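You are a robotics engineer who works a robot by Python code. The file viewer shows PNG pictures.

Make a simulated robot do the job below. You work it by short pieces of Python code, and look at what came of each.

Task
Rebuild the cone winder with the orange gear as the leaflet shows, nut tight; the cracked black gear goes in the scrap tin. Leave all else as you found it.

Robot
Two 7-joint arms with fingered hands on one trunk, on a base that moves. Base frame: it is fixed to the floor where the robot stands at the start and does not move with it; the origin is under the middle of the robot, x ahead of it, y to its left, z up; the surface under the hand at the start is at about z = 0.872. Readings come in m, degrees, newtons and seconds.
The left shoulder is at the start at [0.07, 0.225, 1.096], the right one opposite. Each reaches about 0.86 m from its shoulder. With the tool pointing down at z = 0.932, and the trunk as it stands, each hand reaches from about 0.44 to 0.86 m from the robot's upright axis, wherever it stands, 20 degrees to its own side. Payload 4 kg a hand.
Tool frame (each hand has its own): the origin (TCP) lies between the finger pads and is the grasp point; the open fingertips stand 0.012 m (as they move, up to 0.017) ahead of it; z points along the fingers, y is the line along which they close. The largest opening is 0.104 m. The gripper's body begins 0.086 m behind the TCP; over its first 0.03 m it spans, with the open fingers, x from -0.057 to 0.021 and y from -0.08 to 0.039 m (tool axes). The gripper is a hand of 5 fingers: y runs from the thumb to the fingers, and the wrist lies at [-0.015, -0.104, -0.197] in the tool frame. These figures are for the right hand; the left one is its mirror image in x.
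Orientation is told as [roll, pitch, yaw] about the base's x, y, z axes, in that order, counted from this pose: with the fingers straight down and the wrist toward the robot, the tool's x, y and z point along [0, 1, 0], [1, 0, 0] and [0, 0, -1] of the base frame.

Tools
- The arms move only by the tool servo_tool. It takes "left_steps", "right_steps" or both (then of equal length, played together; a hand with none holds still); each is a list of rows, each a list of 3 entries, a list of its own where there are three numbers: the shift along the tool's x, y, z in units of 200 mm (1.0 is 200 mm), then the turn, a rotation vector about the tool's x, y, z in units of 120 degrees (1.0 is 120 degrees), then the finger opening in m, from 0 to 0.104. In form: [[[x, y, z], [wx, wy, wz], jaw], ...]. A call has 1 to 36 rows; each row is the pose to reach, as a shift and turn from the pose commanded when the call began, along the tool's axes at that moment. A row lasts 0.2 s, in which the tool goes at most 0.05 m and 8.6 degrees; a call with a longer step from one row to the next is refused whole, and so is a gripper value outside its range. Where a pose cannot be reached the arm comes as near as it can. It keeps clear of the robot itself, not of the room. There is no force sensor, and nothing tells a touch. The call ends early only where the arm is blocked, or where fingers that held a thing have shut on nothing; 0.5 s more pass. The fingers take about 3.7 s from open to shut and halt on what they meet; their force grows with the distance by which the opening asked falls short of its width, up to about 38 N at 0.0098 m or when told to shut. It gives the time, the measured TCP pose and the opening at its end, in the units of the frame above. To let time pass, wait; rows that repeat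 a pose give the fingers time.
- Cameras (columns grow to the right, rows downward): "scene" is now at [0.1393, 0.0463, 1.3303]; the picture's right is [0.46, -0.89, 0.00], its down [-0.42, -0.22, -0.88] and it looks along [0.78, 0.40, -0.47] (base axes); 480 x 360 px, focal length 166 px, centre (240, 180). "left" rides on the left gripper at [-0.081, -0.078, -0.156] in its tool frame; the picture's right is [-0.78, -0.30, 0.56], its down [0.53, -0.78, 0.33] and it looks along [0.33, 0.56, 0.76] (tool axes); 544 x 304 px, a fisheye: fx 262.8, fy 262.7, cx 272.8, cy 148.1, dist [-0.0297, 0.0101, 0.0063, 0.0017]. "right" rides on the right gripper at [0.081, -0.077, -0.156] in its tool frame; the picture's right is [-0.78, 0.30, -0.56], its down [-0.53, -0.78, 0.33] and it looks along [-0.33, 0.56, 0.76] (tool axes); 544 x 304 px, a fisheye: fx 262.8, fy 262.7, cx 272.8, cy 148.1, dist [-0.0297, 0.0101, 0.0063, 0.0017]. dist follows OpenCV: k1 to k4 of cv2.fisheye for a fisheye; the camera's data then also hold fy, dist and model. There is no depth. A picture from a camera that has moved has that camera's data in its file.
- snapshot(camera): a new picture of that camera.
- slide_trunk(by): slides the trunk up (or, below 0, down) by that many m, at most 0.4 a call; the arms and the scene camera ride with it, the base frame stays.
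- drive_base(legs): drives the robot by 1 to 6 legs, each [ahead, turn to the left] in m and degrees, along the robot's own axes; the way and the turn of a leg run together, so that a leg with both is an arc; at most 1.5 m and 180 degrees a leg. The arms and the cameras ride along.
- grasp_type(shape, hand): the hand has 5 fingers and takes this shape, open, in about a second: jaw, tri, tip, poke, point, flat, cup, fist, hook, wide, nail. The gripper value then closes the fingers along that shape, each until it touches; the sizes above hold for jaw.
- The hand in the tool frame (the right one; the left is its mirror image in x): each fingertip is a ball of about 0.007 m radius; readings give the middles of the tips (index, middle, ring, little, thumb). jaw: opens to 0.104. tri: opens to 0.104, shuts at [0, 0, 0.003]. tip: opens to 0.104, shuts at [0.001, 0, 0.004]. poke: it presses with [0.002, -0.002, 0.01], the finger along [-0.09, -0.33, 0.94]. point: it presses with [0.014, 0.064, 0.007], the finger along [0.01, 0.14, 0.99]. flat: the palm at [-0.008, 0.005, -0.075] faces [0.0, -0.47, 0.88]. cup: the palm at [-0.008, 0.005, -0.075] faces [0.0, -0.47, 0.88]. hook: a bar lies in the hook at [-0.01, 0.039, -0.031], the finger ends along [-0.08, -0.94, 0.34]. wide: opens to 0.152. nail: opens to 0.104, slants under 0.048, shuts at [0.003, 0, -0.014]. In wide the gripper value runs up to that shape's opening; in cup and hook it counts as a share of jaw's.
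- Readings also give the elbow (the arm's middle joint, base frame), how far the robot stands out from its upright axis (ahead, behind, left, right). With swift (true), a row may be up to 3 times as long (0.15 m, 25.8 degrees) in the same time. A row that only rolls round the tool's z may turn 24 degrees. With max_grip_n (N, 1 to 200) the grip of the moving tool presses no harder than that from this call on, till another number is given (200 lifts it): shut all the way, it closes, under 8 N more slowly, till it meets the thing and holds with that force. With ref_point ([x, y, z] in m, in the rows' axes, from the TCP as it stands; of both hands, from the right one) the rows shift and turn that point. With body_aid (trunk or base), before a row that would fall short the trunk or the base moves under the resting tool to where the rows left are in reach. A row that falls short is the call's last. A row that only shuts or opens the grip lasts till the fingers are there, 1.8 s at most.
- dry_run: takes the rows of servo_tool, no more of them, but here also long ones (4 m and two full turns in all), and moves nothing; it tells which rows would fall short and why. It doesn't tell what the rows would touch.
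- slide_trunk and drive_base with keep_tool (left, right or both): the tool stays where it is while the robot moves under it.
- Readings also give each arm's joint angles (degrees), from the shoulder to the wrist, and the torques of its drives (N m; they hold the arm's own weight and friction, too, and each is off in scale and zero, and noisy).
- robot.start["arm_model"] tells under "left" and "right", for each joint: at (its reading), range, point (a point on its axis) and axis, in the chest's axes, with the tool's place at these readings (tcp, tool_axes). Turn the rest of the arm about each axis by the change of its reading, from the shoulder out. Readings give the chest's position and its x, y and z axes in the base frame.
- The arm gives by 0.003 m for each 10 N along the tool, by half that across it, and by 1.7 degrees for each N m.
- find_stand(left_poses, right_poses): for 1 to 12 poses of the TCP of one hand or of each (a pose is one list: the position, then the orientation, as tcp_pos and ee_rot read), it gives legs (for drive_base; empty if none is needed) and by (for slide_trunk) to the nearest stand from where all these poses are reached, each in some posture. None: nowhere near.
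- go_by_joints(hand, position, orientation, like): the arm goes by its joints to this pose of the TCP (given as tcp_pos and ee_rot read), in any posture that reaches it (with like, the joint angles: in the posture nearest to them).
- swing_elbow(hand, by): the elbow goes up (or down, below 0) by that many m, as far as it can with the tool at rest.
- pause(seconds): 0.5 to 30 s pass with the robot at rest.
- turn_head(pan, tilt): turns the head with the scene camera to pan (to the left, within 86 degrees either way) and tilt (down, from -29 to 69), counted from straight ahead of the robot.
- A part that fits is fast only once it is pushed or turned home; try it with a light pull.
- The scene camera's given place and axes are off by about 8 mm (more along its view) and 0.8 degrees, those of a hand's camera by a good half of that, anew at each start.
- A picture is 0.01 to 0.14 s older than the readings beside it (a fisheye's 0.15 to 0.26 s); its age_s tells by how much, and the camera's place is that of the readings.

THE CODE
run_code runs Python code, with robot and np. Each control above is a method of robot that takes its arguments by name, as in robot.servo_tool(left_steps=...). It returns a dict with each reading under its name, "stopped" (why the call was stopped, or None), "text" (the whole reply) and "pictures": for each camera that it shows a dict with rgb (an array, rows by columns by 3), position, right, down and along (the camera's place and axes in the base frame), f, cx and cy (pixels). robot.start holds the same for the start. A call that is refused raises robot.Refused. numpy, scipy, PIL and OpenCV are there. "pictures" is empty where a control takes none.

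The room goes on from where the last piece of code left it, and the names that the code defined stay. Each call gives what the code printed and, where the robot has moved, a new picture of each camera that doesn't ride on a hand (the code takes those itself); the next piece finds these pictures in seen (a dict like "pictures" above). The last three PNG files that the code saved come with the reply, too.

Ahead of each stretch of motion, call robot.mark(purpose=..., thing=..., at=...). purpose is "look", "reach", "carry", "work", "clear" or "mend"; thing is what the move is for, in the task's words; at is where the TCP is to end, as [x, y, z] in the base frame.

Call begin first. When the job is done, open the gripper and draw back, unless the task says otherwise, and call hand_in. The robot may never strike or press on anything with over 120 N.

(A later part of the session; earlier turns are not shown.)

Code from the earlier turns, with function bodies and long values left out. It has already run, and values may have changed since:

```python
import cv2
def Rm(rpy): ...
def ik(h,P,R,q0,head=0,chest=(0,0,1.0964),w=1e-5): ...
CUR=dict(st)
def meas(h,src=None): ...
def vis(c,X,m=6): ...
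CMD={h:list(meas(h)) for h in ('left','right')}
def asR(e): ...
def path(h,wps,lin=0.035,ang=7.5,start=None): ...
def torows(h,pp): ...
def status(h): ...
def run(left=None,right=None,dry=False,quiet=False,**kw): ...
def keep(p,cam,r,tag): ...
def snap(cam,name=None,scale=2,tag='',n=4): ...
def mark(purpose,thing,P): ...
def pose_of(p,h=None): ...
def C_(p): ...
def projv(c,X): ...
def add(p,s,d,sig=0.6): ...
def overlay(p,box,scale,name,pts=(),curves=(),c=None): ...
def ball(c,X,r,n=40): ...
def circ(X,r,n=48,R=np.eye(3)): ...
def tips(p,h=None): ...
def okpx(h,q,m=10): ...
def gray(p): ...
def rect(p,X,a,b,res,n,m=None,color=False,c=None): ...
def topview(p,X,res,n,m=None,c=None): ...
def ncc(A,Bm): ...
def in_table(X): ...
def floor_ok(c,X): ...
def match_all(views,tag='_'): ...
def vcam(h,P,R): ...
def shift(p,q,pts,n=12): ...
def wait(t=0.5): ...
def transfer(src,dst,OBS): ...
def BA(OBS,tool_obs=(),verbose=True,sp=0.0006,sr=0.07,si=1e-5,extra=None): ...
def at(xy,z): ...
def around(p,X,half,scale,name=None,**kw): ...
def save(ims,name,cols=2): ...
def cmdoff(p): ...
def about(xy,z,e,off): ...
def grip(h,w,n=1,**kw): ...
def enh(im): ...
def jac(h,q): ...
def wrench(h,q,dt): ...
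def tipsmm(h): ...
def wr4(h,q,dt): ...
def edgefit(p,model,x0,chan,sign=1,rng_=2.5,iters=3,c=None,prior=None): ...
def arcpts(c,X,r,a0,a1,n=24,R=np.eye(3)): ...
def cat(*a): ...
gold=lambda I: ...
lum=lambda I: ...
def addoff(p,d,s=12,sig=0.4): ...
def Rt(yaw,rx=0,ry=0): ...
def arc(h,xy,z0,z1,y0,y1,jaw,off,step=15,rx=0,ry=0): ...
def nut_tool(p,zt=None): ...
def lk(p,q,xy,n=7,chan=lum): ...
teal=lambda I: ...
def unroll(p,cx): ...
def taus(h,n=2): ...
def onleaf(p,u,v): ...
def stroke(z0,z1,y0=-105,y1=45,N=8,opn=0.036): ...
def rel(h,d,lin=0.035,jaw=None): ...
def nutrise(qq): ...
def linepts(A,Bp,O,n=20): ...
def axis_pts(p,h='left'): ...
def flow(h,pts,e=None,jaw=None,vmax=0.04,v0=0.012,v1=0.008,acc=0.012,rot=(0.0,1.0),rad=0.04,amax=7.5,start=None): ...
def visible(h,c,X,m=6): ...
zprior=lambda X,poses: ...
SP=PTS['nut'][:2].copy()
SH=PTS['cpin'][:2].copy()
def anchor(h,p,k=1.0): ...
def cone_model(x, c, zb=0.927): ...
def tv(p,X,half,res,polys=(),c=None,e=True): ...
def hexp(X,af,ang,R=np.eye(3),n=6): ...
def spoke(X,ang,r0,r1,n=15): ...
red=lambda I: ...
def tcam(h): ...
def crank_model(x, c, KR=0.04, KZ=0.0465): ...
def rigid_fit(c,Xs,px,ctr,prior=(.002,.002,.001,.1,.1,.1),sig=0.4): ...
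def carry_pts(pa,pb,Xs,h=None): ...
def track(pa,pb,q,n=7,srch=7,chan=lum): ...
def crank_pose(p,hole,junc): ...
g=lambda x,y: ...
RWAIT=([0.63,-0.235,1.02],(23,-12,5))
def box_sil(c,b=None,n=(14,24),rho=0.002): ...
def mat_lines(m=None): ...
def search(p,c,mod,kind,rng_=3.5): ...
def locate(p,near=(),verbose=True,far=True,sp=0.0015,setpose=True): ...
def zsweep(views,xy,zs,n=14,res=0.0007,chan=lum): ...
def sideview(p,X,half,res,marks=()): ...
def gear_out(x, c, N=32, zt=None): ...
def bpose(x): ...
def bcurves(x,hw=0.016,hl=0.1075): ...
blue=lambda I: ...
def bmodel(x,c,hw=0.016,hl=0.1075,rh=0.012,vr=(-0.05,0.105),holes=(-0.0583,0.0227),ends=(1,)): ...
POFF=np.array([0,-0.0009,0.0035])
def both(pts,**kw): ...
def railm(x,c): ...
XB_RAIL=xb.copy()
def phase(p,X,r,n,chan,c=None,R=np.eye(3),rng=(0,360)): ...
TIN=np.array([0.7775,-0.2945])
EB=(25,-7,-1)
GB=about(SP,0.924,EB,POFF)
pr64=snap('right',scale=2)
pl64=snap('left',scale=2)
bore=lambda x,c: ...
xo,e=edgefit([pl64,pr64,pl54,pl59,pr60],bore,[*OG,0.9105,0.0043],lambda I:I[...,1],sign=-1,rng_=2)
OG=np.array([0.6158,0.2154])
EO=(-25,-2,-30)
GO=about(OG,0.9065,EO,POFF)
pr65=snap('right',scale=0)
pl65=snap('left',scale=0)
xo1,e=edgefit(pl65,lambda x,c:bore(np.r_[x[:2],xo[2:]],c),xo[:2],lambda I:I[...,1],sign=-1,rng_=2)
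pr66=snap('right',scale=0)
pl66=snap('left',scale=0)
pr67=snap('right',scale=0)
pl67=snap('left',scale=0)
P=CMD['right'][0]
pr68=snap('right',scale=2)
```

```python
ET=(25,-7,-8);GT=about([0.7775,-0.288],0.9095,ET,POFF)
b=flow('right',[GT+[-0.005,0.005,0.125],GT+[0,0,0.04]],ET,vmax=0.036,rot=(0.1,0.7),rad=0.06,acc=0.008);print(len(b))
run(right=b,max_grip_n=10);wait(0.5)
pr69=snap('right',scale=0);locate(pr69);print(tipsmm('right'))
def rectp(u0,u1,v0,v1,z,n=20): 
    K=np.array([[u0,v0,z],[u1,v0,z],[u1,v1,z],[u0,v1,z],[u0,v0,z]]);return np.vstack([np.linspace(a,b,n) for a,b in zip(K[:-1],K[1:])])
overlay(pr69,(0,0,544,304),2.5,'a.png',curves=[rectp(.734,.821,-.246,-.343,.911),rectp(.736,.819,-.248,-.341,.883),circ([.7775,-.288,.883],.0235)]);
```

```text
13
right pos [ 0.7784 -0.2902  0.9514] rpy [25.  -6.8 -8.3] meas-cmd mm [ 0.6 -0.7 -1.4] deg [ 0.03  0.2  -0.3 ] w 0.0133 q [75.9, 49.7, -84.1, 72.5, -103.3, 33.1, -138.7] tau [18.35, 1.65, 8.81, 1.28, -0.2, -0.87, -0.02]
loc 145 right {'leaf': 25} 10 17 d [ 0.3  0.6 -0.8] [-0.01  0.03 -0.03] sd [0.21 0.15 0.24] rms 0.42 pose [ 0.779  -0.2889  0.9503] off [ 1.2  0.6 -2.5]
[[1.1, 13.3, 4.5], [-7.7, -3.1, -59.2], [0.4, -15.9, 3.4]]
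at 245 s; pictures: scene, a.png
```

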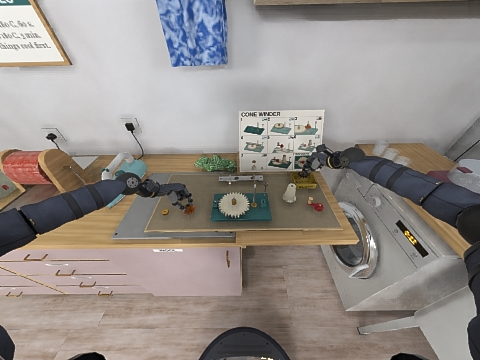

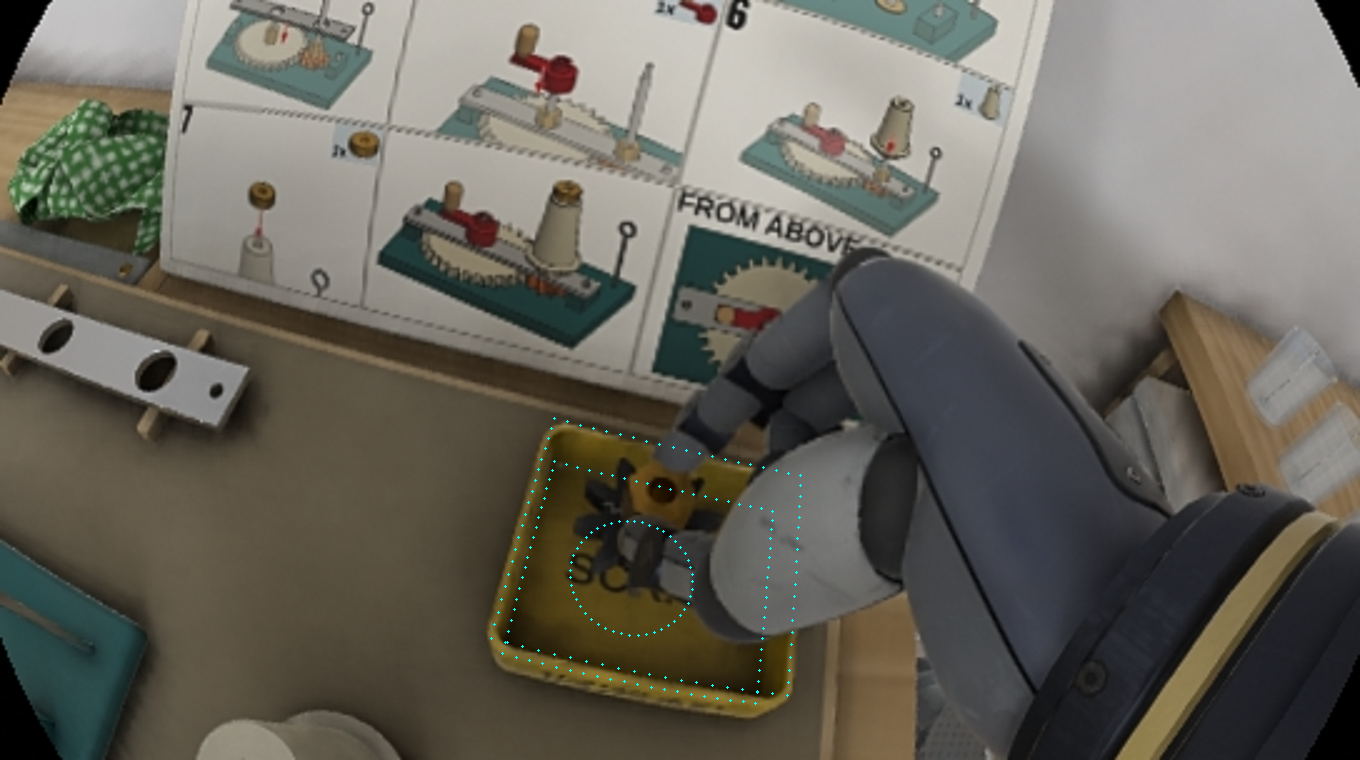

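```python
anchor('right',pr69,0.7)
b=flow('right',[GT+[0,0,0.0015]],vmax=0.012,v0=0.008,v1=0.003,acc=0.004)
b+=[b[-1],(b[-1][0],b[-1][1],0.03)]
run(right=b,max_grip_n=10);print(tipsmm('right'))
pr70=snap('right',scale=2)
for P,e in [RWAIT,([0.72,-0.22,1.0],(25,-7,15)),([0.74,-0.2,1.0],(25,-7,15)),([0.74,-0.2,1.01],(25,0,20)),([0.72,-0.2,1.02],(25,0,20)),([0.72,-0.2,1.02],(30,0,20))]:
    c=vcam('right',np.array(P),Rm(e));print(P,e,c['position'],np.round(projv(c,np.array([at(SP,1.05),at(SP,1.01),at(SP,0.91)]))).tolist(),ik('right',P,Rm(e),np.array(CUR['right_joint angles']),0,(0.0615,0,1.206))[1])
```

```text
right pos [ 0.7754 -0.2913  0.9143] rpy [25.  -6.8 -8.3] meas-cmd mm [-2.4 -1.8  0. ] deg [ 0.03  0.2  -0.3 ] w 0.0296 q [72.3, 48.7, -84.6, 70.5, -104.0, 29.1, -139.3] tau [17.8, 2.58, 8.34, 1.22, -0.08, -0.84, -0.08]
[[0.3, 23.3, 4.3], [-8.7, -3.8, -48.1], [-0.6, -23.8, 3.0]]
[0.63, -0.235, 1.02] (23, -12, 5) [ 0.5195 -0.2339  1.177 ] [[79.0, 80.0], [87.0, 114.0], [107.0, 176.0]] 3.01812481750837e-06
[0.72, -0.22, 1.0] (25, -7, 15) [ 0.6261 -0.2404  1.1662] [[19.0, 112.0], [40.0, 146.0], [81.0, 202.0]] 2.90282085672164e-06
[0.74, -0.2, 1.0] (25, -7, 15) [ 0.6461 -0.2204  1.1662] [[6.0, 142.0], [31.0, 175.0], [79.0, 225.0]] 3.0059134804756663e-06
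[0.74, -0.2, 1.01] (25, 0, 20) [ 0.668  -0.2213  1.1867] [[23.0, 144.0], [48.0, 169.0], [93.0, 209.0]] 0.006929567391001909
[0.72, -0.2, 1.02] (25, 0, 20) [ 0.648  -0.2213  1.1967] [[47.0, 135.0], [69.0, 160.0], [107.0, 201.0]] 1.9199526869087336e-05
[0.72, -0.2, 1.02] (30, 0, 20) [ 0.6532 -0.2358  1.1964] [[55.0, 145.0], [77.0, 169.0], [118.0, 208.0]] 0.003883852326044775
at 248 s; pictures: scene, right.png
```

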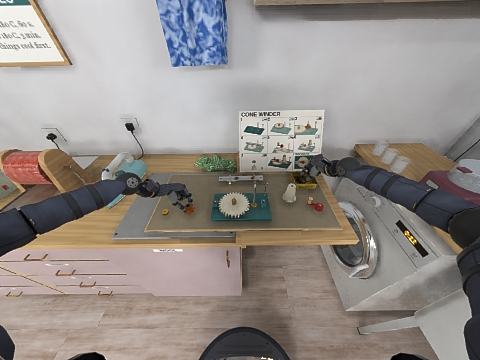

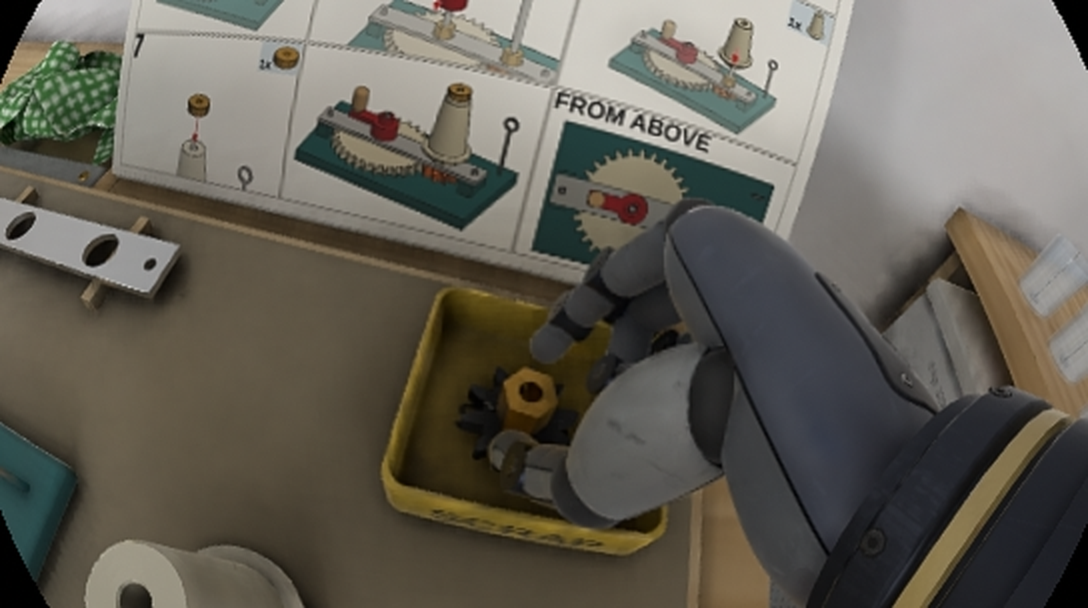

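```python
xo1,e=edgefit(pl67,lambda x,c:bore(np.r_[x[:2],xo[2:]],c),xo[:2],lambda I:I[...,1],sign=-1,rng_=2);print(xo1,e)
Pl,Rl=pl67['pose'];GT_top=Rl.T@(at(xo1,0.9125)-Pl);GT_bot=Rl.T@(at(xo1,0.8812)-Pl);GT_R=Rl.T.copy();print(GT_top,GT_bot)
print('big',phase(pr68,at(SH,0.9105),[.059,.061],30,lambda I:I[...,0]))
EO2=(-25,-2,-25);G=about(SP,1.0185,EO2,GT_bot)
mark('carry','orange gear',about(SP,0.899,EO2,GT_bot))
RW2=([0.70,-0.22,1.0],(25,-7,12))
P=CMD['right'][0];b=flow('right',[P+[0,0,0.075],RW2[0]],RW2[1],0.04,vmax=0.025,rot=(0.25,1),acc=0.007)
anchor('left',pl67,0.5)
P=CMD['left'][0];a=flow('left',[P+[0,0,0.09],G+[0,0.09,0.025],G+[0,0,0.022],G],EO2,vmax=0.036,v0=0.008,v1=0.005,rot=(0.15,0.8),rad=0.05,acc=0.007)
print(len(a),len(b));run(left=a,right=b,max_grip_n=10);wait(0.7)
pr71=snap('right',scale=2);locate(pr71);pl71=snap('left',scale=2);locate(pl71);print(tipsmm('left'))
def gearc(bot,R,ph,hexph=None):
    """outline of the small gear; R its axes, ph tooth phase"""
    t=np.radians(ph+36*np.arange(10));prof=[(.0145,-12.5),(.018,-8),(.021,-4.8),(.0235,-2),(.0235,2),(.021,4.8),(.018,8),(.0145,12.5)]
    Q=np.array([[r*np.cos(a+np.radians(d)),r*np.sin(a+np.radians(d)),0.0118] for a in t for r,d in prof])
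    Q0=np.array([[.0235*np.cos(a),.0235*np.sin(a),0] for a in t]);top=bot+R[:,2]*0.0313
    return [bot+Q@R.T,bot+Q0@R.T,hexp(top,.0183,ph if hexph is None else hexph,R,3),circ(top,.0043,12,R)]
def gear_in(p):
    P,R=p['pose'];return P+R@GT_bot,R@GT_R
bot,Rg=gear_in(pl71);print(bot,Rg[:,2])
b0,R0_=gear_in(pl67)
save([around(pl67,b0+[0,0,.02],45,7,curves=gearc(b0,R0_,-2)),around(pl71,bot+[0,0,.02],45,7,curves=gearc(bot,Rg,-2)),around(pr71,bot+[0,0,.012],45,7,curves=gearc(bot,Rg,-2),pts=[at(SP,1.012)]),around(pr71,bot+[0,0,.012],45,7)],'a.png',2)
```

```text
[0.616 0.215] 0.142182684772798
[-0.0027 -0.0005 -0.0042] [ 0.0103 -0.0014  0.0243]
big (5.16, 69.7)
14 8
left pos [ 0.6259 -0.0477  1.0435] rpy [-24.6  -2.  -24.7] meas-cmd mm [-0.3  1.3 -1.4] deg [ 0.36 -0.17  0.31] w 0.0105 q [93.6, 29.1, -93.3, 96.9, 77.6, -45.1, 57.8] tau [19.05, 0.41, 8.47, -0.64, -0.27, 1.02, -0.02]
right pos [ 0.7007 -0.2229  0.9991] rpy [24.9 -7.  11.9] meas-cmd mm [ 0.7 -2.9 -0.9] deg [-0.1  -0.02 -0.11] w 0.04 q [79.0, 55.9, -82.1, 88.7, -88.9, 39.3, -156.2] tau [15.36, 1.19, 8.96, 0.63, -0.03, -0.8, -0.11]
loc 147 right {'leaf': 29} 39 29 d [0.3 0.8 0.1] [ 0.04  0.1  -0.01] sd [0.2  0.19 0.2 ] rms 0.46 pose [ 0.7017 -0.2212  0.9997] off [ 1.7 -1.2 -0.3]
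loc 148 left {'leaf': 31, 'floo': 3} 28 30 d [ 0.8 -0.3 -0.4] [-0.03 -0.02 -0.06] sd [0.2  0.22 0.25] rms 0.33 pose [ 0.626  -0.0482  1.0439] off [-0.1  0.8 -1. ]
[[-1.8, 12.5, 4.7], [7.3, -1.9, -59.4], [-0.6, -14.2, 2.9]]
[ 0.6253 -0.0486  1.0175] [-0.0033  0.0015  1.    ]
at 252 s; pictures: scene, right.png, left.png, a.png
```

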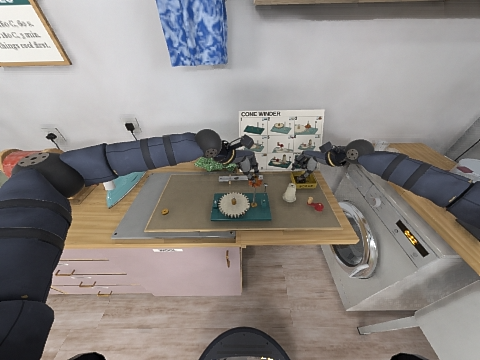

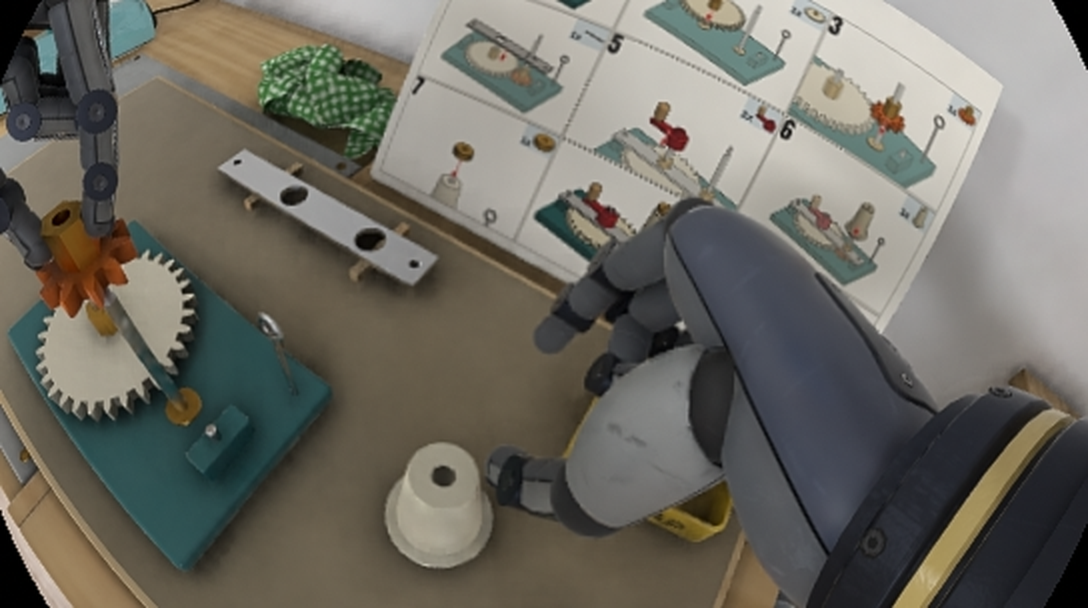

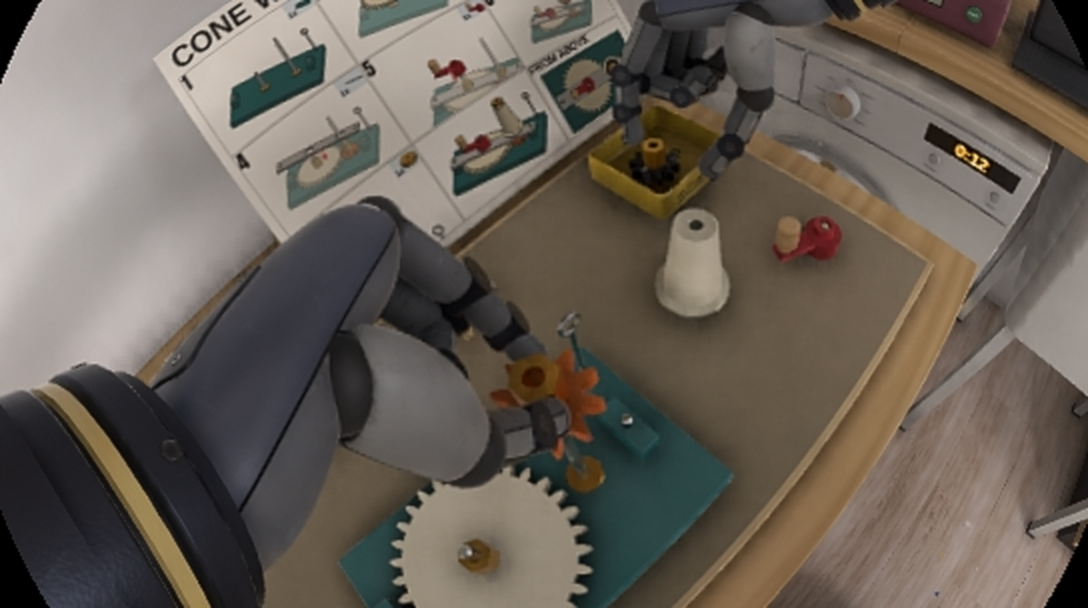

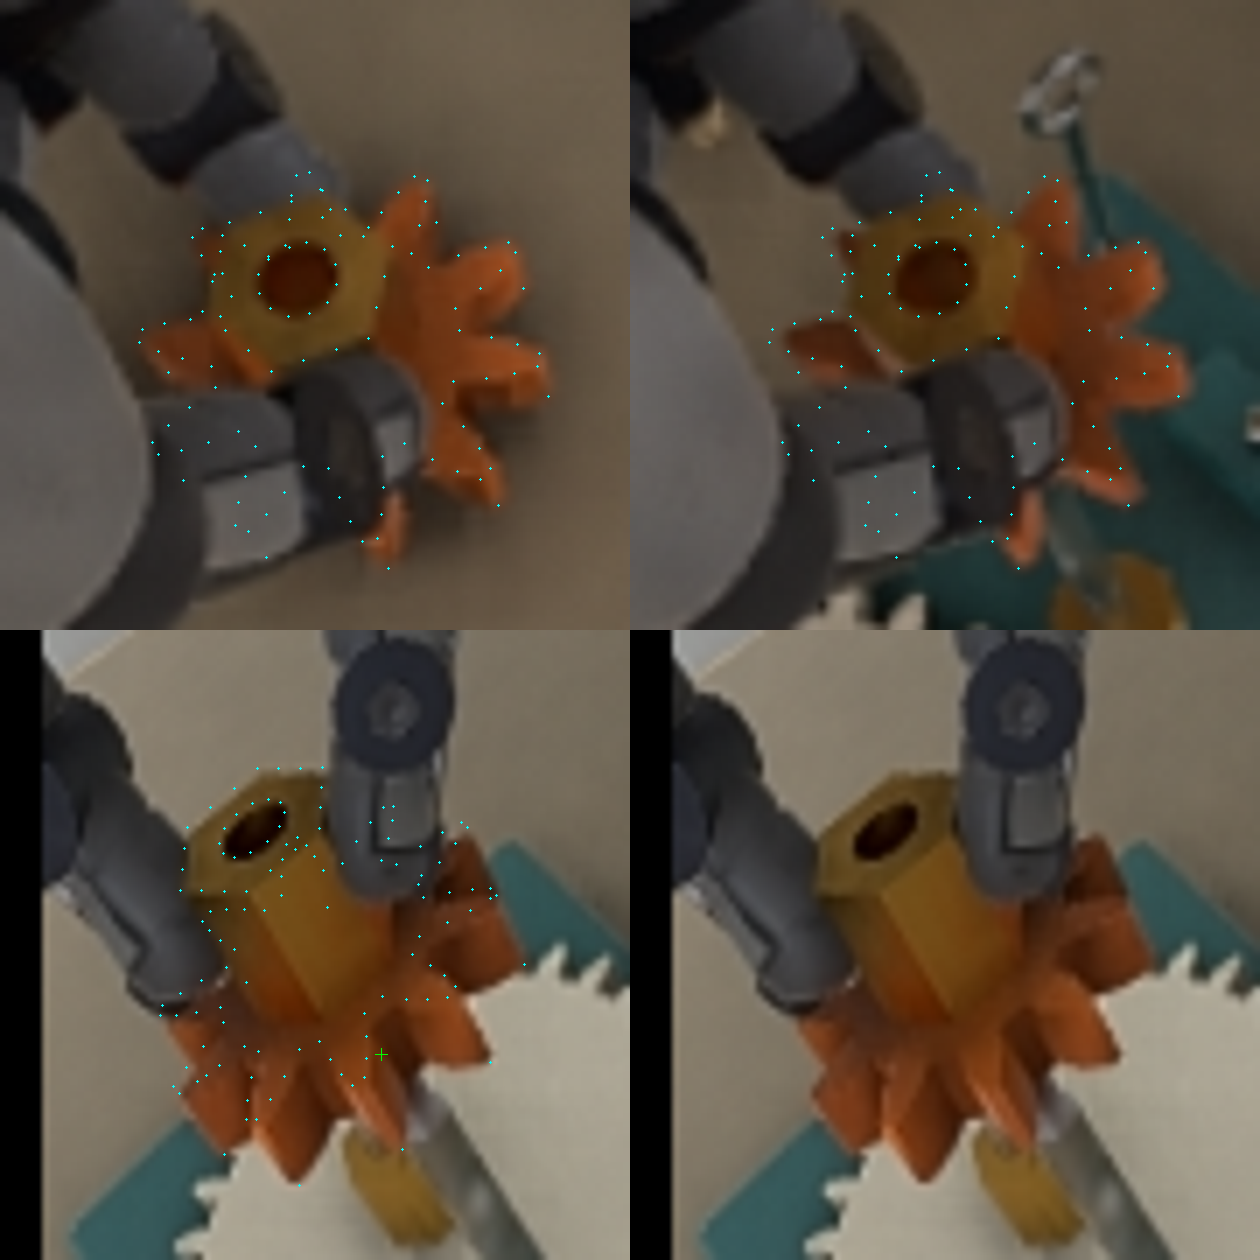

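```python
green=lambda I:I[...,1]
top=bot+Rg[:,2]*0.0313
xt,e=edgefit([pl71,pr71],bore,[*top,0.0041],green,sign=-1,rng_=2.5);print('top',xt,e,'pred',top)
for p in (pl71,pr71):
    x1,e=edgefit(p,lambda x,c:bore(np.r_[x[:2],top[2],x[2]],c),[*top[:2],.0041],green,sign=-1,rng_=2.5);print(x1,e)
def rod(xy,z0,z1,r,c,n=15):
    d=c['position'][:2]-xy;d/=np.linalg.norm(d);s=np.array([-d[1],d[0],0])
    return cat(*[linepts(at(xy,z0)+k*r*s,at(xy,z1)+k*r*s,k*s,n) for k in (-1,1)])
xs,e=edgefit(pr71,lambda x,c:rod(np.array([x[0],SP[1]]),0.975,0.997,x[1],c),[SP[0],.004],lum,sign=-1);print('spindle',xs,e)
# tooth tips tracked in the left picture
for a_ in (-2-36*k for k in range(1,6)):
    X0=b0+R0_@[.021*np.cos(np.radians(a_)),.021*np.sin(np.radians(a_)),.008];q=projv(C_(pl67),X0)[0];q2,m=track(pl67,pl71,q,5,4,red);print(a_,np.round(q2-q,1),round(m,2))
q=projv(C_(pl67),b0+[0,0,.0313])[0];print(track(pl67,pl71,q,8,4,green)[0]-q)
```

```text
top [ 0.625  -0.0494  1.0484  0.0043] 0.2671735150091508 pred [ 0.6252 -0.0486  1.0488]
[ 0.6245 -0.0494  0.0044] 0.17926006052571494
[ 0.6252 -0.0498  0.0042] 0.09403188582705359
spindle [0.6255 0.0039] 0.10695988599118877
-38 [ 1.4 -0.2] 1.0
-74 [ 1.4 -0.6] 0.97
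-110 [ 1.4 -0.3] 1.0
-146 [ 1.6 -0.1] 0.99
-182 [ 0.4 -0.2] 0.98
[ 1.25 -0.25]
at 252 s; pictures: none, as the robot has not moved
```

```python
Pl,Rl=pl71['pose'];d=Rl.T@(xt[:3]-top);GT_bot=GT_bot+d;GT_top=GT_top+d
def gear_check(tag):
    a=snap('right',scale=0);a['pose']=pr71['pose'];locate(a);b=snap('left',scale=0);locate(b)
    bot,Rg=gear_in(b);top=bot+Rg[:,2]*0.0313;print('pred bot',bot,tipsmm('left'))
    save([around(b,bot+[0,0,.02],45,7,curves=gearc(bot,Rg,-2)),around(a,bot+[0,0,.012],45,7,curves=gearc(bot,Rg,-2))],'a.png',2)
    return a,b,bot,Rg
run(left=rel('left',[0.0003,-0.0002,-0.013],lin=0.0035),max_grip_n=10);wait(0.5)
pr72,pl72,bot,Rg=gear_check(72)
xt,e=edgefit([pl72,pr72],bore,[*(bot+Rg[:,2]*0.0313),0.0041],green,sign=-1,rng_=2.5);print('top',xt,e)
```

```text
left pos [ 0.6258 -0.0494  1.0307] rpy [-24.6  -2.  -24.7] meas-cmd mm [-0.7 -0.2 -1.2] deg [ 0.36 -0.17  0.31] w 0.0105 q [92.3, 29.1, -93.8, 96.9, 75.9, -44.1, 58.3] tau [18.55, -0.08, 8.48, -0.8, -0.16, 0.97, -0.07]
loc 149 right {'leaf': 29} 38 29 d [0.2 0.5 0.2] [0.05 0.1  0.01] sd [0.2  0.21 0.2 ] rms 0.44 pose [ 0.7017 -0.2213  0.9998] off [ 1.7 -1.3 -0.2]
loc 150 left {'leaf': 30, 'floo': 5} 28 30 d [0.2 0.4 0.5] [-0.01 -0.03 -0.09] sd [0.18 0.23 0.23] rms 0.36 pose [ 0.6265 -0.0488  1.0307] off [ 0.1  0.4 -1.3]
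pred bot [ 0.6256 -0.05    1.0039] [[-1.8, 12.5, 4.7], [7.3, -1.9, -59.4], [-0.6, -14.2, 2.9]]
top [ 0.6253 -0.0499  1.0352  0.0043] 0.2047983311477768
at 254 s; pictures: scene, a.png
```

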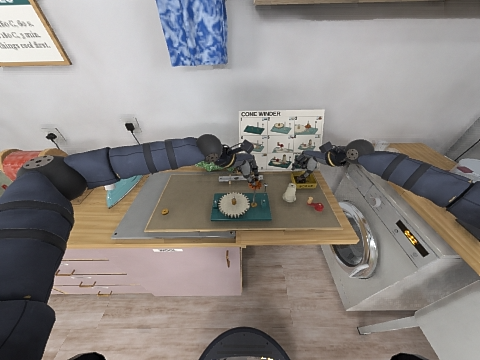

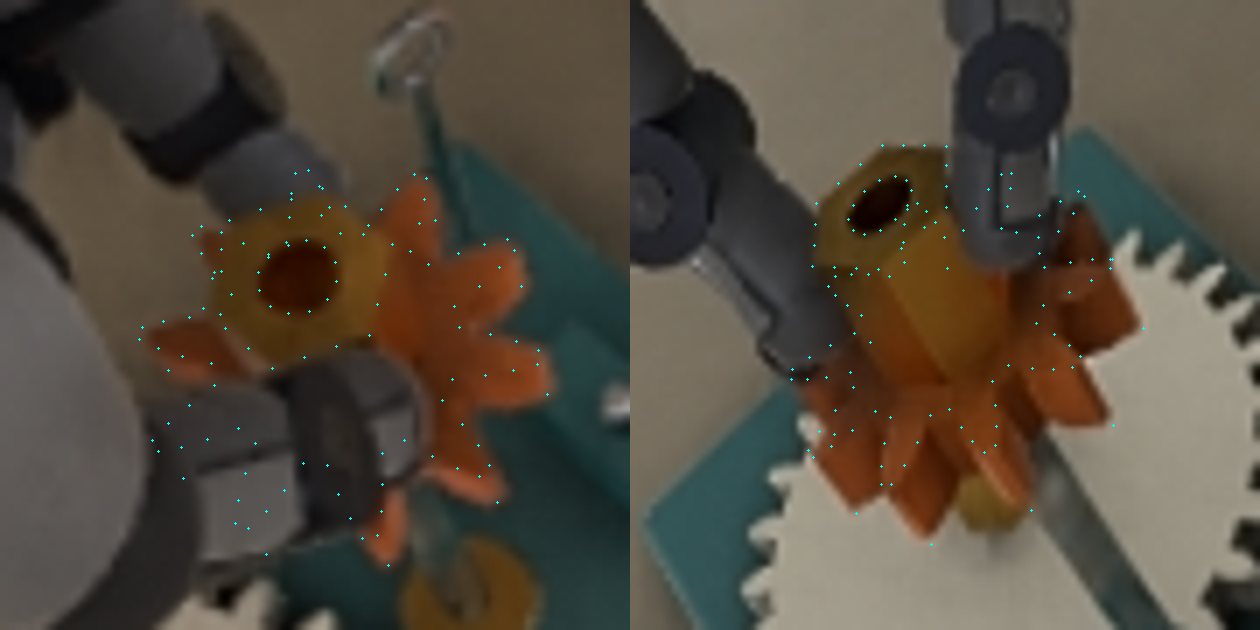

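```python
run(left=rel('left',[0,0.0003,-0.008],lin=0.0027),max_grip_n=10);wait(0.5)
pr73,pl73,bot,Rg=gear_check(73)
xt,e=edgefit([pl73,pr73],bore,[*(bot+Rg[:,2]*0.0313),0.0041],green,sign=-1,rng_=2.5);print('top',xt,e)
```

```text
left pos [ 0.6272 -0.0479  1.0215] rpy [-24.6  -2.  -24.7] meas-cmd mm [ 0.8  1.  -2.4] deg [ 0.36 -0.17  0.31] w 0.0107 q [91.3, 29.1, -94.0, 96.6, 75.1, -43.5, 58.3] tau [18.79, 0.37, 8.08, 0.14, -0.25, 1.05, -0.05]
loc 151 right {'leaf': 29} 38 28 d [0.2 0.6 0.2] [0.05 0.09 0.01] sd [0.2  0.21 0.2 ] rms 0.45 pose [ 0.7017 -0.2213  0.9998] off [ 1.7 -1.3 -0.2]
loc 152 left {'leaf': 30, 'floo': 4} 29 30 d [0.1 0.1 0.5] [-0.03  0.01 -0.07] sd [0.17 0.22 0.23] rms 0.37 pose [ 0.627 -0.048  1.022] off [ 0.6  0.9 -1.9]
pred bot [ 0.6261 -0.0492  0.9952] [[-1.8, 12.5, 4.7], [7.3, -1.9, -59.4], [-0.6, -14.2, 2.9]]
top [ 0.626  -0.0494  1.0266  0.0042] 0.19873398033631257
at 255 s; pictures: scene, a.png
```

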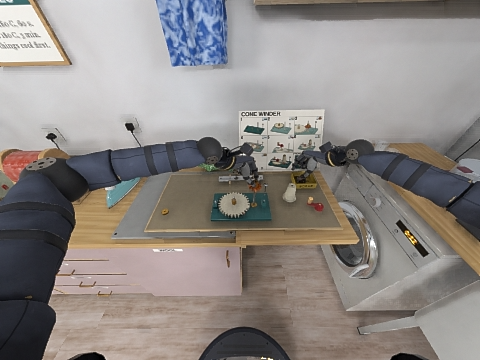

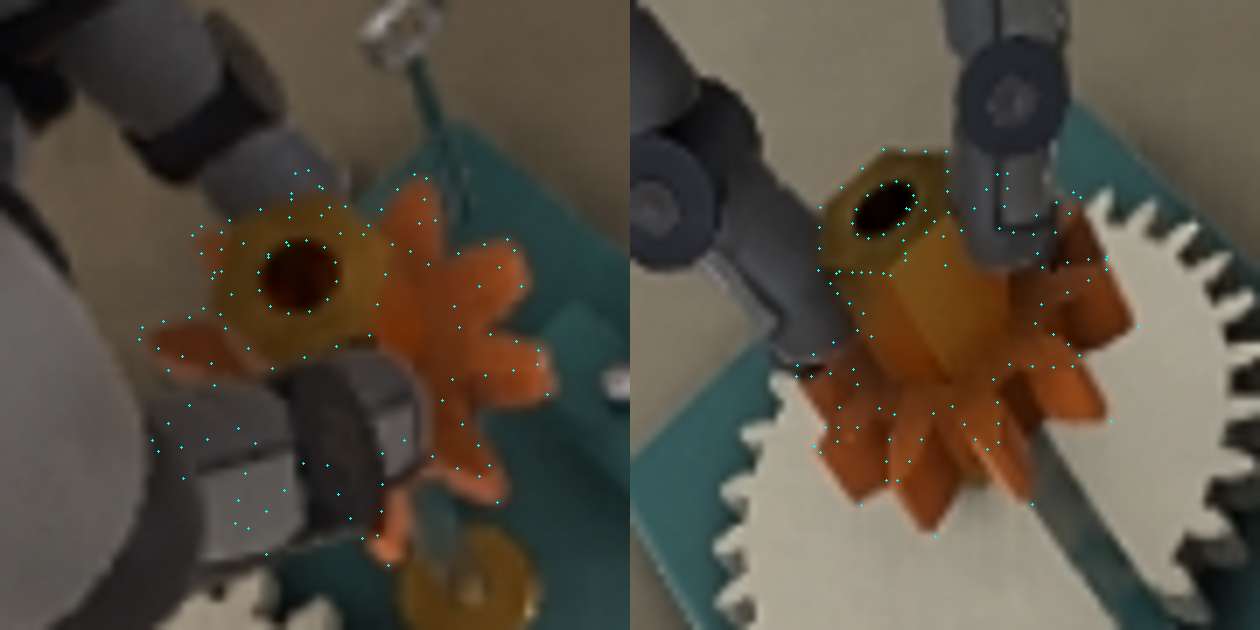

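```python
P=CMD['left'][0]
run(left=flow('left',[P+[-0.0007,-0.0003,-0.079]],vmax=0.011,v0=0.005,v1=0.004,acc=0.003),max_grip_n=10);wait(0.5)
pr74,pl74,bot,Rg=gear_check(74)
for p in (pr74,pl74): print('big',phase(p,at(SH,0.9105),[.059,.061],30,green,rng=(156,252)))
save([tv(p,at(SP+[0,0.012],z),0.035,0.00013,gearc(bot,Rg,-2)[:1] if z>0.92 else ()) for z in (bot[2]+0.0118,0.9105) for p in (pl74,pr74)],'b.png',2)
```

```text
left pos [ 0.6266 -0.0489  0.942 ] rpy [-24.6  -2.1 -24.8] meas-cmd mm [ 0.9  0.3 -2.9] deg [ 0.32 -0.26  0.21] w 0.0105 q [83.8, 27.9, -97.9, 94.3, 65.8, -36.9, 61.1] tau [18.93, -0.23, 8.71, 1.31, -0.19, 1.15, 0.04]
loc 153 right {'leaf': 29} 35 29 d [0.5 0.9 0.4] [ 0.04  0.1  -0.03] sd [0.2  0.19 0.2 ] rms 0.43 pose [ 0.7023 -0.221   1.0002] off [ 2.3 -1.   0.2]
loc 154 left {'leaf': 17, 'floo': 3} 23 30 d [0.9 0.1 0.1] [-0.01  0.   -0.1 ] sd [0.15 0.16 0.24] rms 0.44 pose [ 0.6271 -0.0492  0.9434] off [ 1.3  0.  -1.5]
pred bot [ 0.6262 -0.0504  0.9166] [[-1.6, 11.7, 4.3], [7.3, -1.9, -59.4], [-1.4, -15.0, 3.3]]
big (5.62, 45.8)
big (4.72, 30.4)
at 258 s; pictures: scene, a.png, b.png
```

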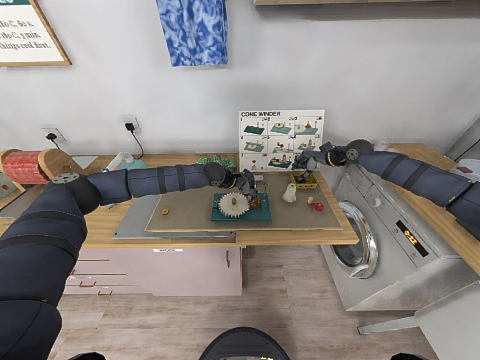

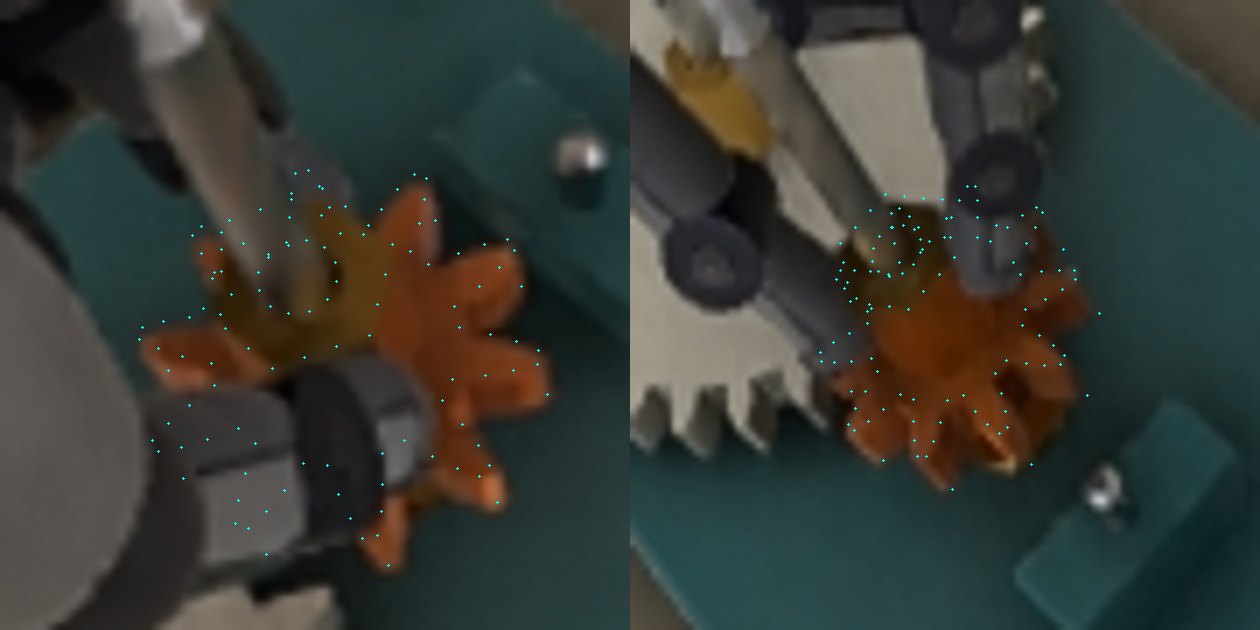

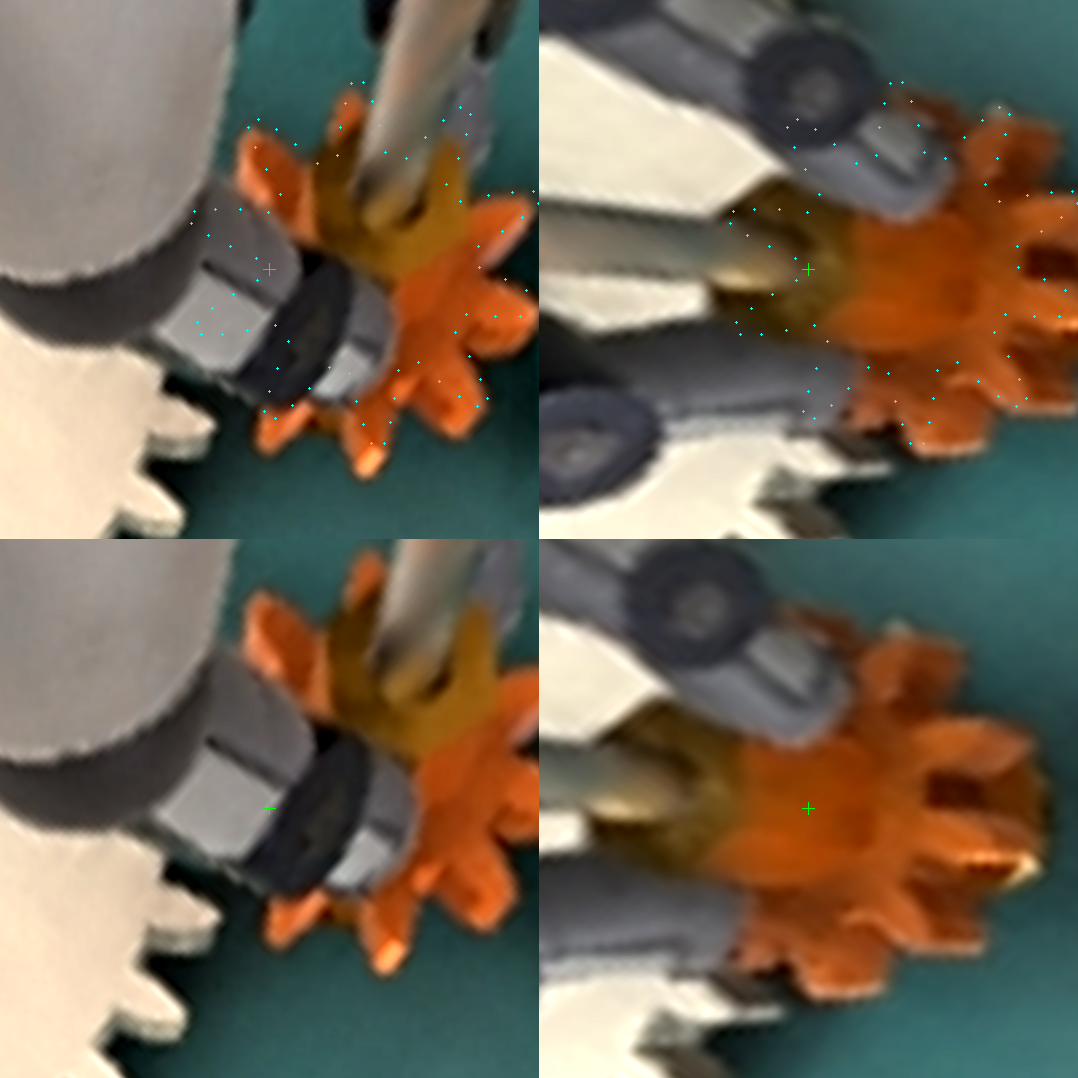

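```python
run(left=rel('left',[-0.0006,0.0004,-0.010],lin=0.0035),max_grip_n=10);wait(0.5)
pr75,pl75,bot,Rg=gear_check(75)
for a_ in (-2-36*k for k in range(1,6)):
    X0=b0+R0_@[.021*np.cos(np.radians(a_)),.021*np.sin(np.radians(a_)),.008];q=projv(C_(pl67),X0)[0];q2,m=track(pl74,pl75,q,5,5,red);print(a_,np.round(q2-q,1),round(m,2))
```

```text
left pos [ 0.626  -0.047   0.9321] rpy [-24.6  -2.1 -24.8] meas-cmd mm [ 0.9  1.8 -2.8] deg [ 0.32 -0.26  0.21] w 0.01 q [82.6, 28.0, -98.0, 94.0, 64.5, -36.2, 61.3] tau [18.22, -0.47, 7.67, 0.97, -0.11, 0.8, -0.03]
loc 155 right {'leaf': 29} 32 28 d [0.7 0.7 0.3] [ 0.05  0.08 -0.06] sd [0.2  0.21 0.2 ] rms 0.43 pose [ 0.7024 -0.2214  0.9999] off [ 2.4 -1.4 -0.1]
loc 156 left {'leaf': 14, 'floo': 2} 25 30 d [ 0.2 -0.8  0.1] [ 0.01  0.02 -0.07] sd [0.15 0.15 0.25] rms 0.45 pose [ 0.6266 -0.0482  0.9329] off [ 1.4  0.6 -2. ]
pred bot [ 0.6256 -0.0495  0.9061] [[-2.5, 12.7, 4.5], [7.3, -1.9, -59.4], [-1.4, -15.0, 3.3]]
-38 [ 0.2 -0.6] 0.96
-74 [ 0.2 -1.3] 1.0
-110 [ 0.4 -1.4] 1.0
-146 [ 0.2 -1.2] 1.0
-182 [ 0.4 -1.3] 0.95
at 259 s; pictures: scene, a.png
```

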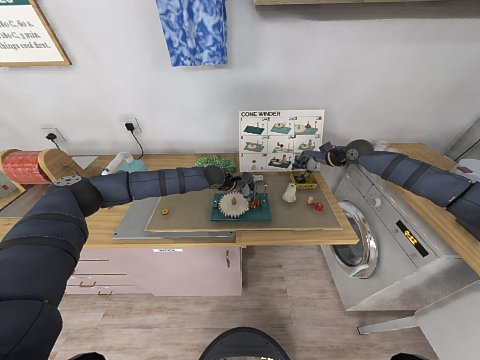

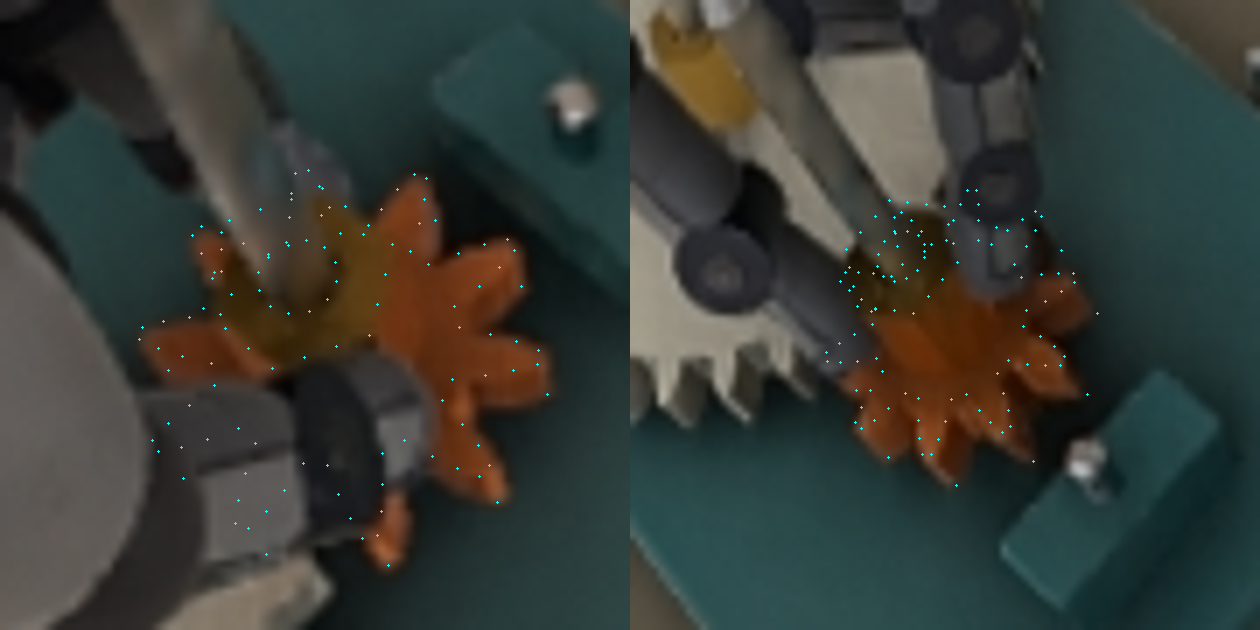

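```python
a=rel('left',[-0.0002,0,-0.0085],lin=0.003);a+=[a[-1]]
run(left=a,max_grip_n=10)
pl76=snap('left',scale=0);locate(pl76)
mark('clear','orange gear',[0.70,0.02,1.0])
grip('left',0.031)
pr77,pl77,bot,Rg=gear_check(77)
bs=at(SP,0.8987)
save([around(pl77,bs+[0,0,.02],45,7,curves=gearc(bs,np.eye(3),3.3)),around(pr77,bs+[0,0,.012],45,7,curves=gearc(bs,np.eye(3),3.3))],'a.png',2)
```

```text
left pos [ 0.6256 -0.0473  0.9257] rpy [-24.6  -2.1 -24.8] meas-cmd mm [ 0.7  1.5 -0.7] deg [ 0.32 -0.26  0.21] w 0.01 q [81.7, 27.7, -98.2, 93.4, 63.7, -35.6, 61.3] tau [18.86, -0.12, 7.86, 0.69, -0.13, 0.85, -0.04]
loc 157 left {'leaf': 13, 'floo': 3} 26 29 d [ 0.9 -1.   1.2] [-0.01  0.03 -0.09] sd [0.14 0.15 0.24] rms 0.55 pose [ 0.6269 -0.0484  0.9267] off [1.9 0.4 0.3]
left pos [ 0.6256 -0.0473  0.9256] rpy [-24.6  -2.1 -24.8] meas-cmd mm [ 0.7  1.5 -0.8] deg [ 0.32 -0.26  0.21] w 0.0309 q [81.7, 27.7, -98.2, 93.4, 63.7, -35.7, 61.3] tau [19.18, -0.14, 7.85, 0.75, -0.18, 0.86, -0.03]
loc 158 right {'leaf': 29} 32 27 d [0.7 0.8 0.3] [ 0.05  0.07 -0.04] sd [0.2  0.22 0.21] rms 0.44 pose [ 0.7023 -0.2214  1.    ] off [ 2.3 -1.4  0. ]
loc 159 left {'leaf': 12, 'floo': 3} 24 31 d [ 1.  -1.  -0.4] [-0.    0.03 -0.08] sd [0.14 0.15 0.24] rms 0.5 pose [ 0.627  -0.0485  0.9251] off [ 2.1  0.3 -1.3]
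pred bot [ 0.6261 -0.0497  0.8983] [[0.1, 23.3, 5.6], [9.6, -4.3, -47.5], [1.2, -23.9, 2.2]]
at 262 s; pictures: scene, a.png
```

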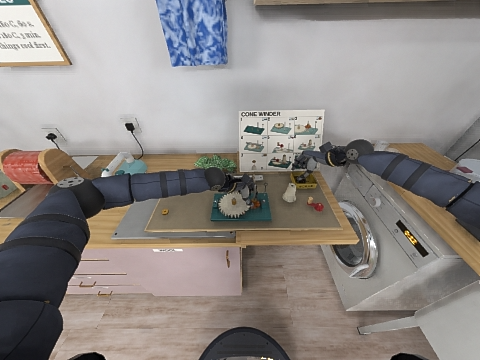

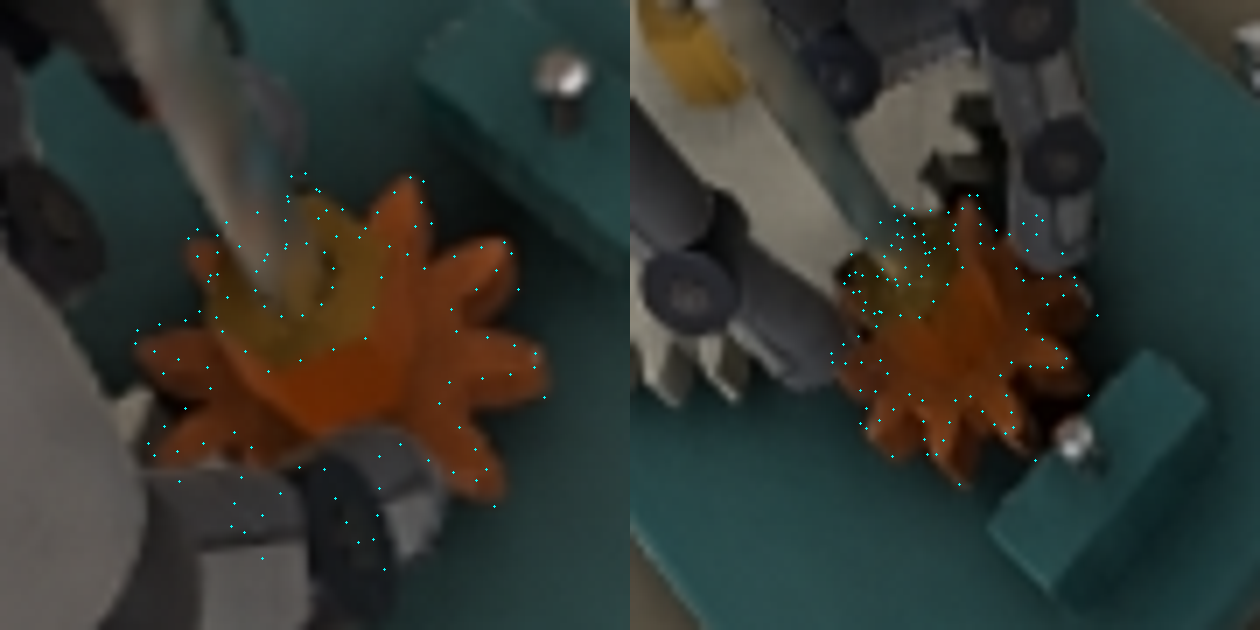

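```python
O,R=bpose(XB_RAIL);LE2=(-22,0,1);RE2=(12,0,1)
TL=O+R@[0,0.0735,-0.002];TR=O+R@[0,-0.0812,-0.0025]
GL=about(TL,TL[2],LE2,POFF);GR=about(TR,TR[2],RE2,POFF);print(GL,GR)
mark('reach','bridge',GL)
P=CMD['left'][0];a=flow('left',[P+[0.004,0.009,0.03],P+[0.022,0.045,0.068],GL+[-0.01,0,0.07],GL+[0,0,0.014]],LE2,0.044,vmax=0.032,v0=0.008,rot=(0.25,0.85),rad=0.035,acc=0.007)
b=flow('right',[GR+[-0.008,-0.012,0.075],GR+[0,0,0.014]],RE2,0.044,vmax=0.024,rot=(0.0,0.8),acc=0.006)
print(len(a),len(b));run(left=a,right=b);wait(0.6)
pr78=snap('right',scale=2);locate(pr78);pl78=snap('left',scale=2);locate(pl78)
xb,e=edgefit([pr78,pl78],lambda x,c:bmodel(x,c,vr=(-0.04,0.04)),XB_RAIL,blue,sign=0,prior=[.003,.003,.003,.05,.05,.05,.0003,.0003]);print(bpose(xb)[0],np.degrees(xb[3:6]),xb[6:],e)
```

```text
[0.7961 0.0767 0.8962] [ 0.7995 -0.08    0.8958]
12 11
left pos [0.7971 0.0767 0.9075] rpy [-21.6   0.1   1. ] meas-cmd mm [ 1.   0.1 -2.7] deg [ 0.4   0.11 -0.  ] w 0.0437 q [81.4, 23.1, -97.1, 60.0, 73.8, -36.6, 54.9] tau [21.81, -0.08, 6.75, 0.05, -0.06, 0.8, -0.03]
right pos [ 0.7988 -0.0831  0.9111] rpy [12.2  0.3  1.2] meas-cmd mm [-0.7 -3.   1.3] deg [0.19 0.3  0.2 ] w 0.0433 q [80.5, 18.3, -92.2, 56.4, -113.0, 45.8, -130.2] tau [22.14, -0.3, 6.88, 0.52, -0.3, -0.57, -0.07]
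loc 160 right {'leaf': 21} 14 8 d [ 0.5  0.8 -1.3] [0.06 0.05 0.01] sd [0.1  0.19 0.17] rms 0.4 pose [ 0.7994 -0.0813  0.9091] off [-0.1 -1.3 -0.7]
loc 161 left {'leaf': 1} 18 8 d [ 0.3 -0.2  0.2] [ 0.02 -0.02  0.  ] sd [0.17 0.34 0.31] rms 0.22 pose [0.7964 0.0776 0.9076] off [ 0.3  1.  -2.6]
[0.7967 0.0017 0.895 ] [0.2152 0.1125 1.3152] [0.0162 0.0116] 0.28550797402893136
at 266 s; pictures: scene, right.png, left.png
```

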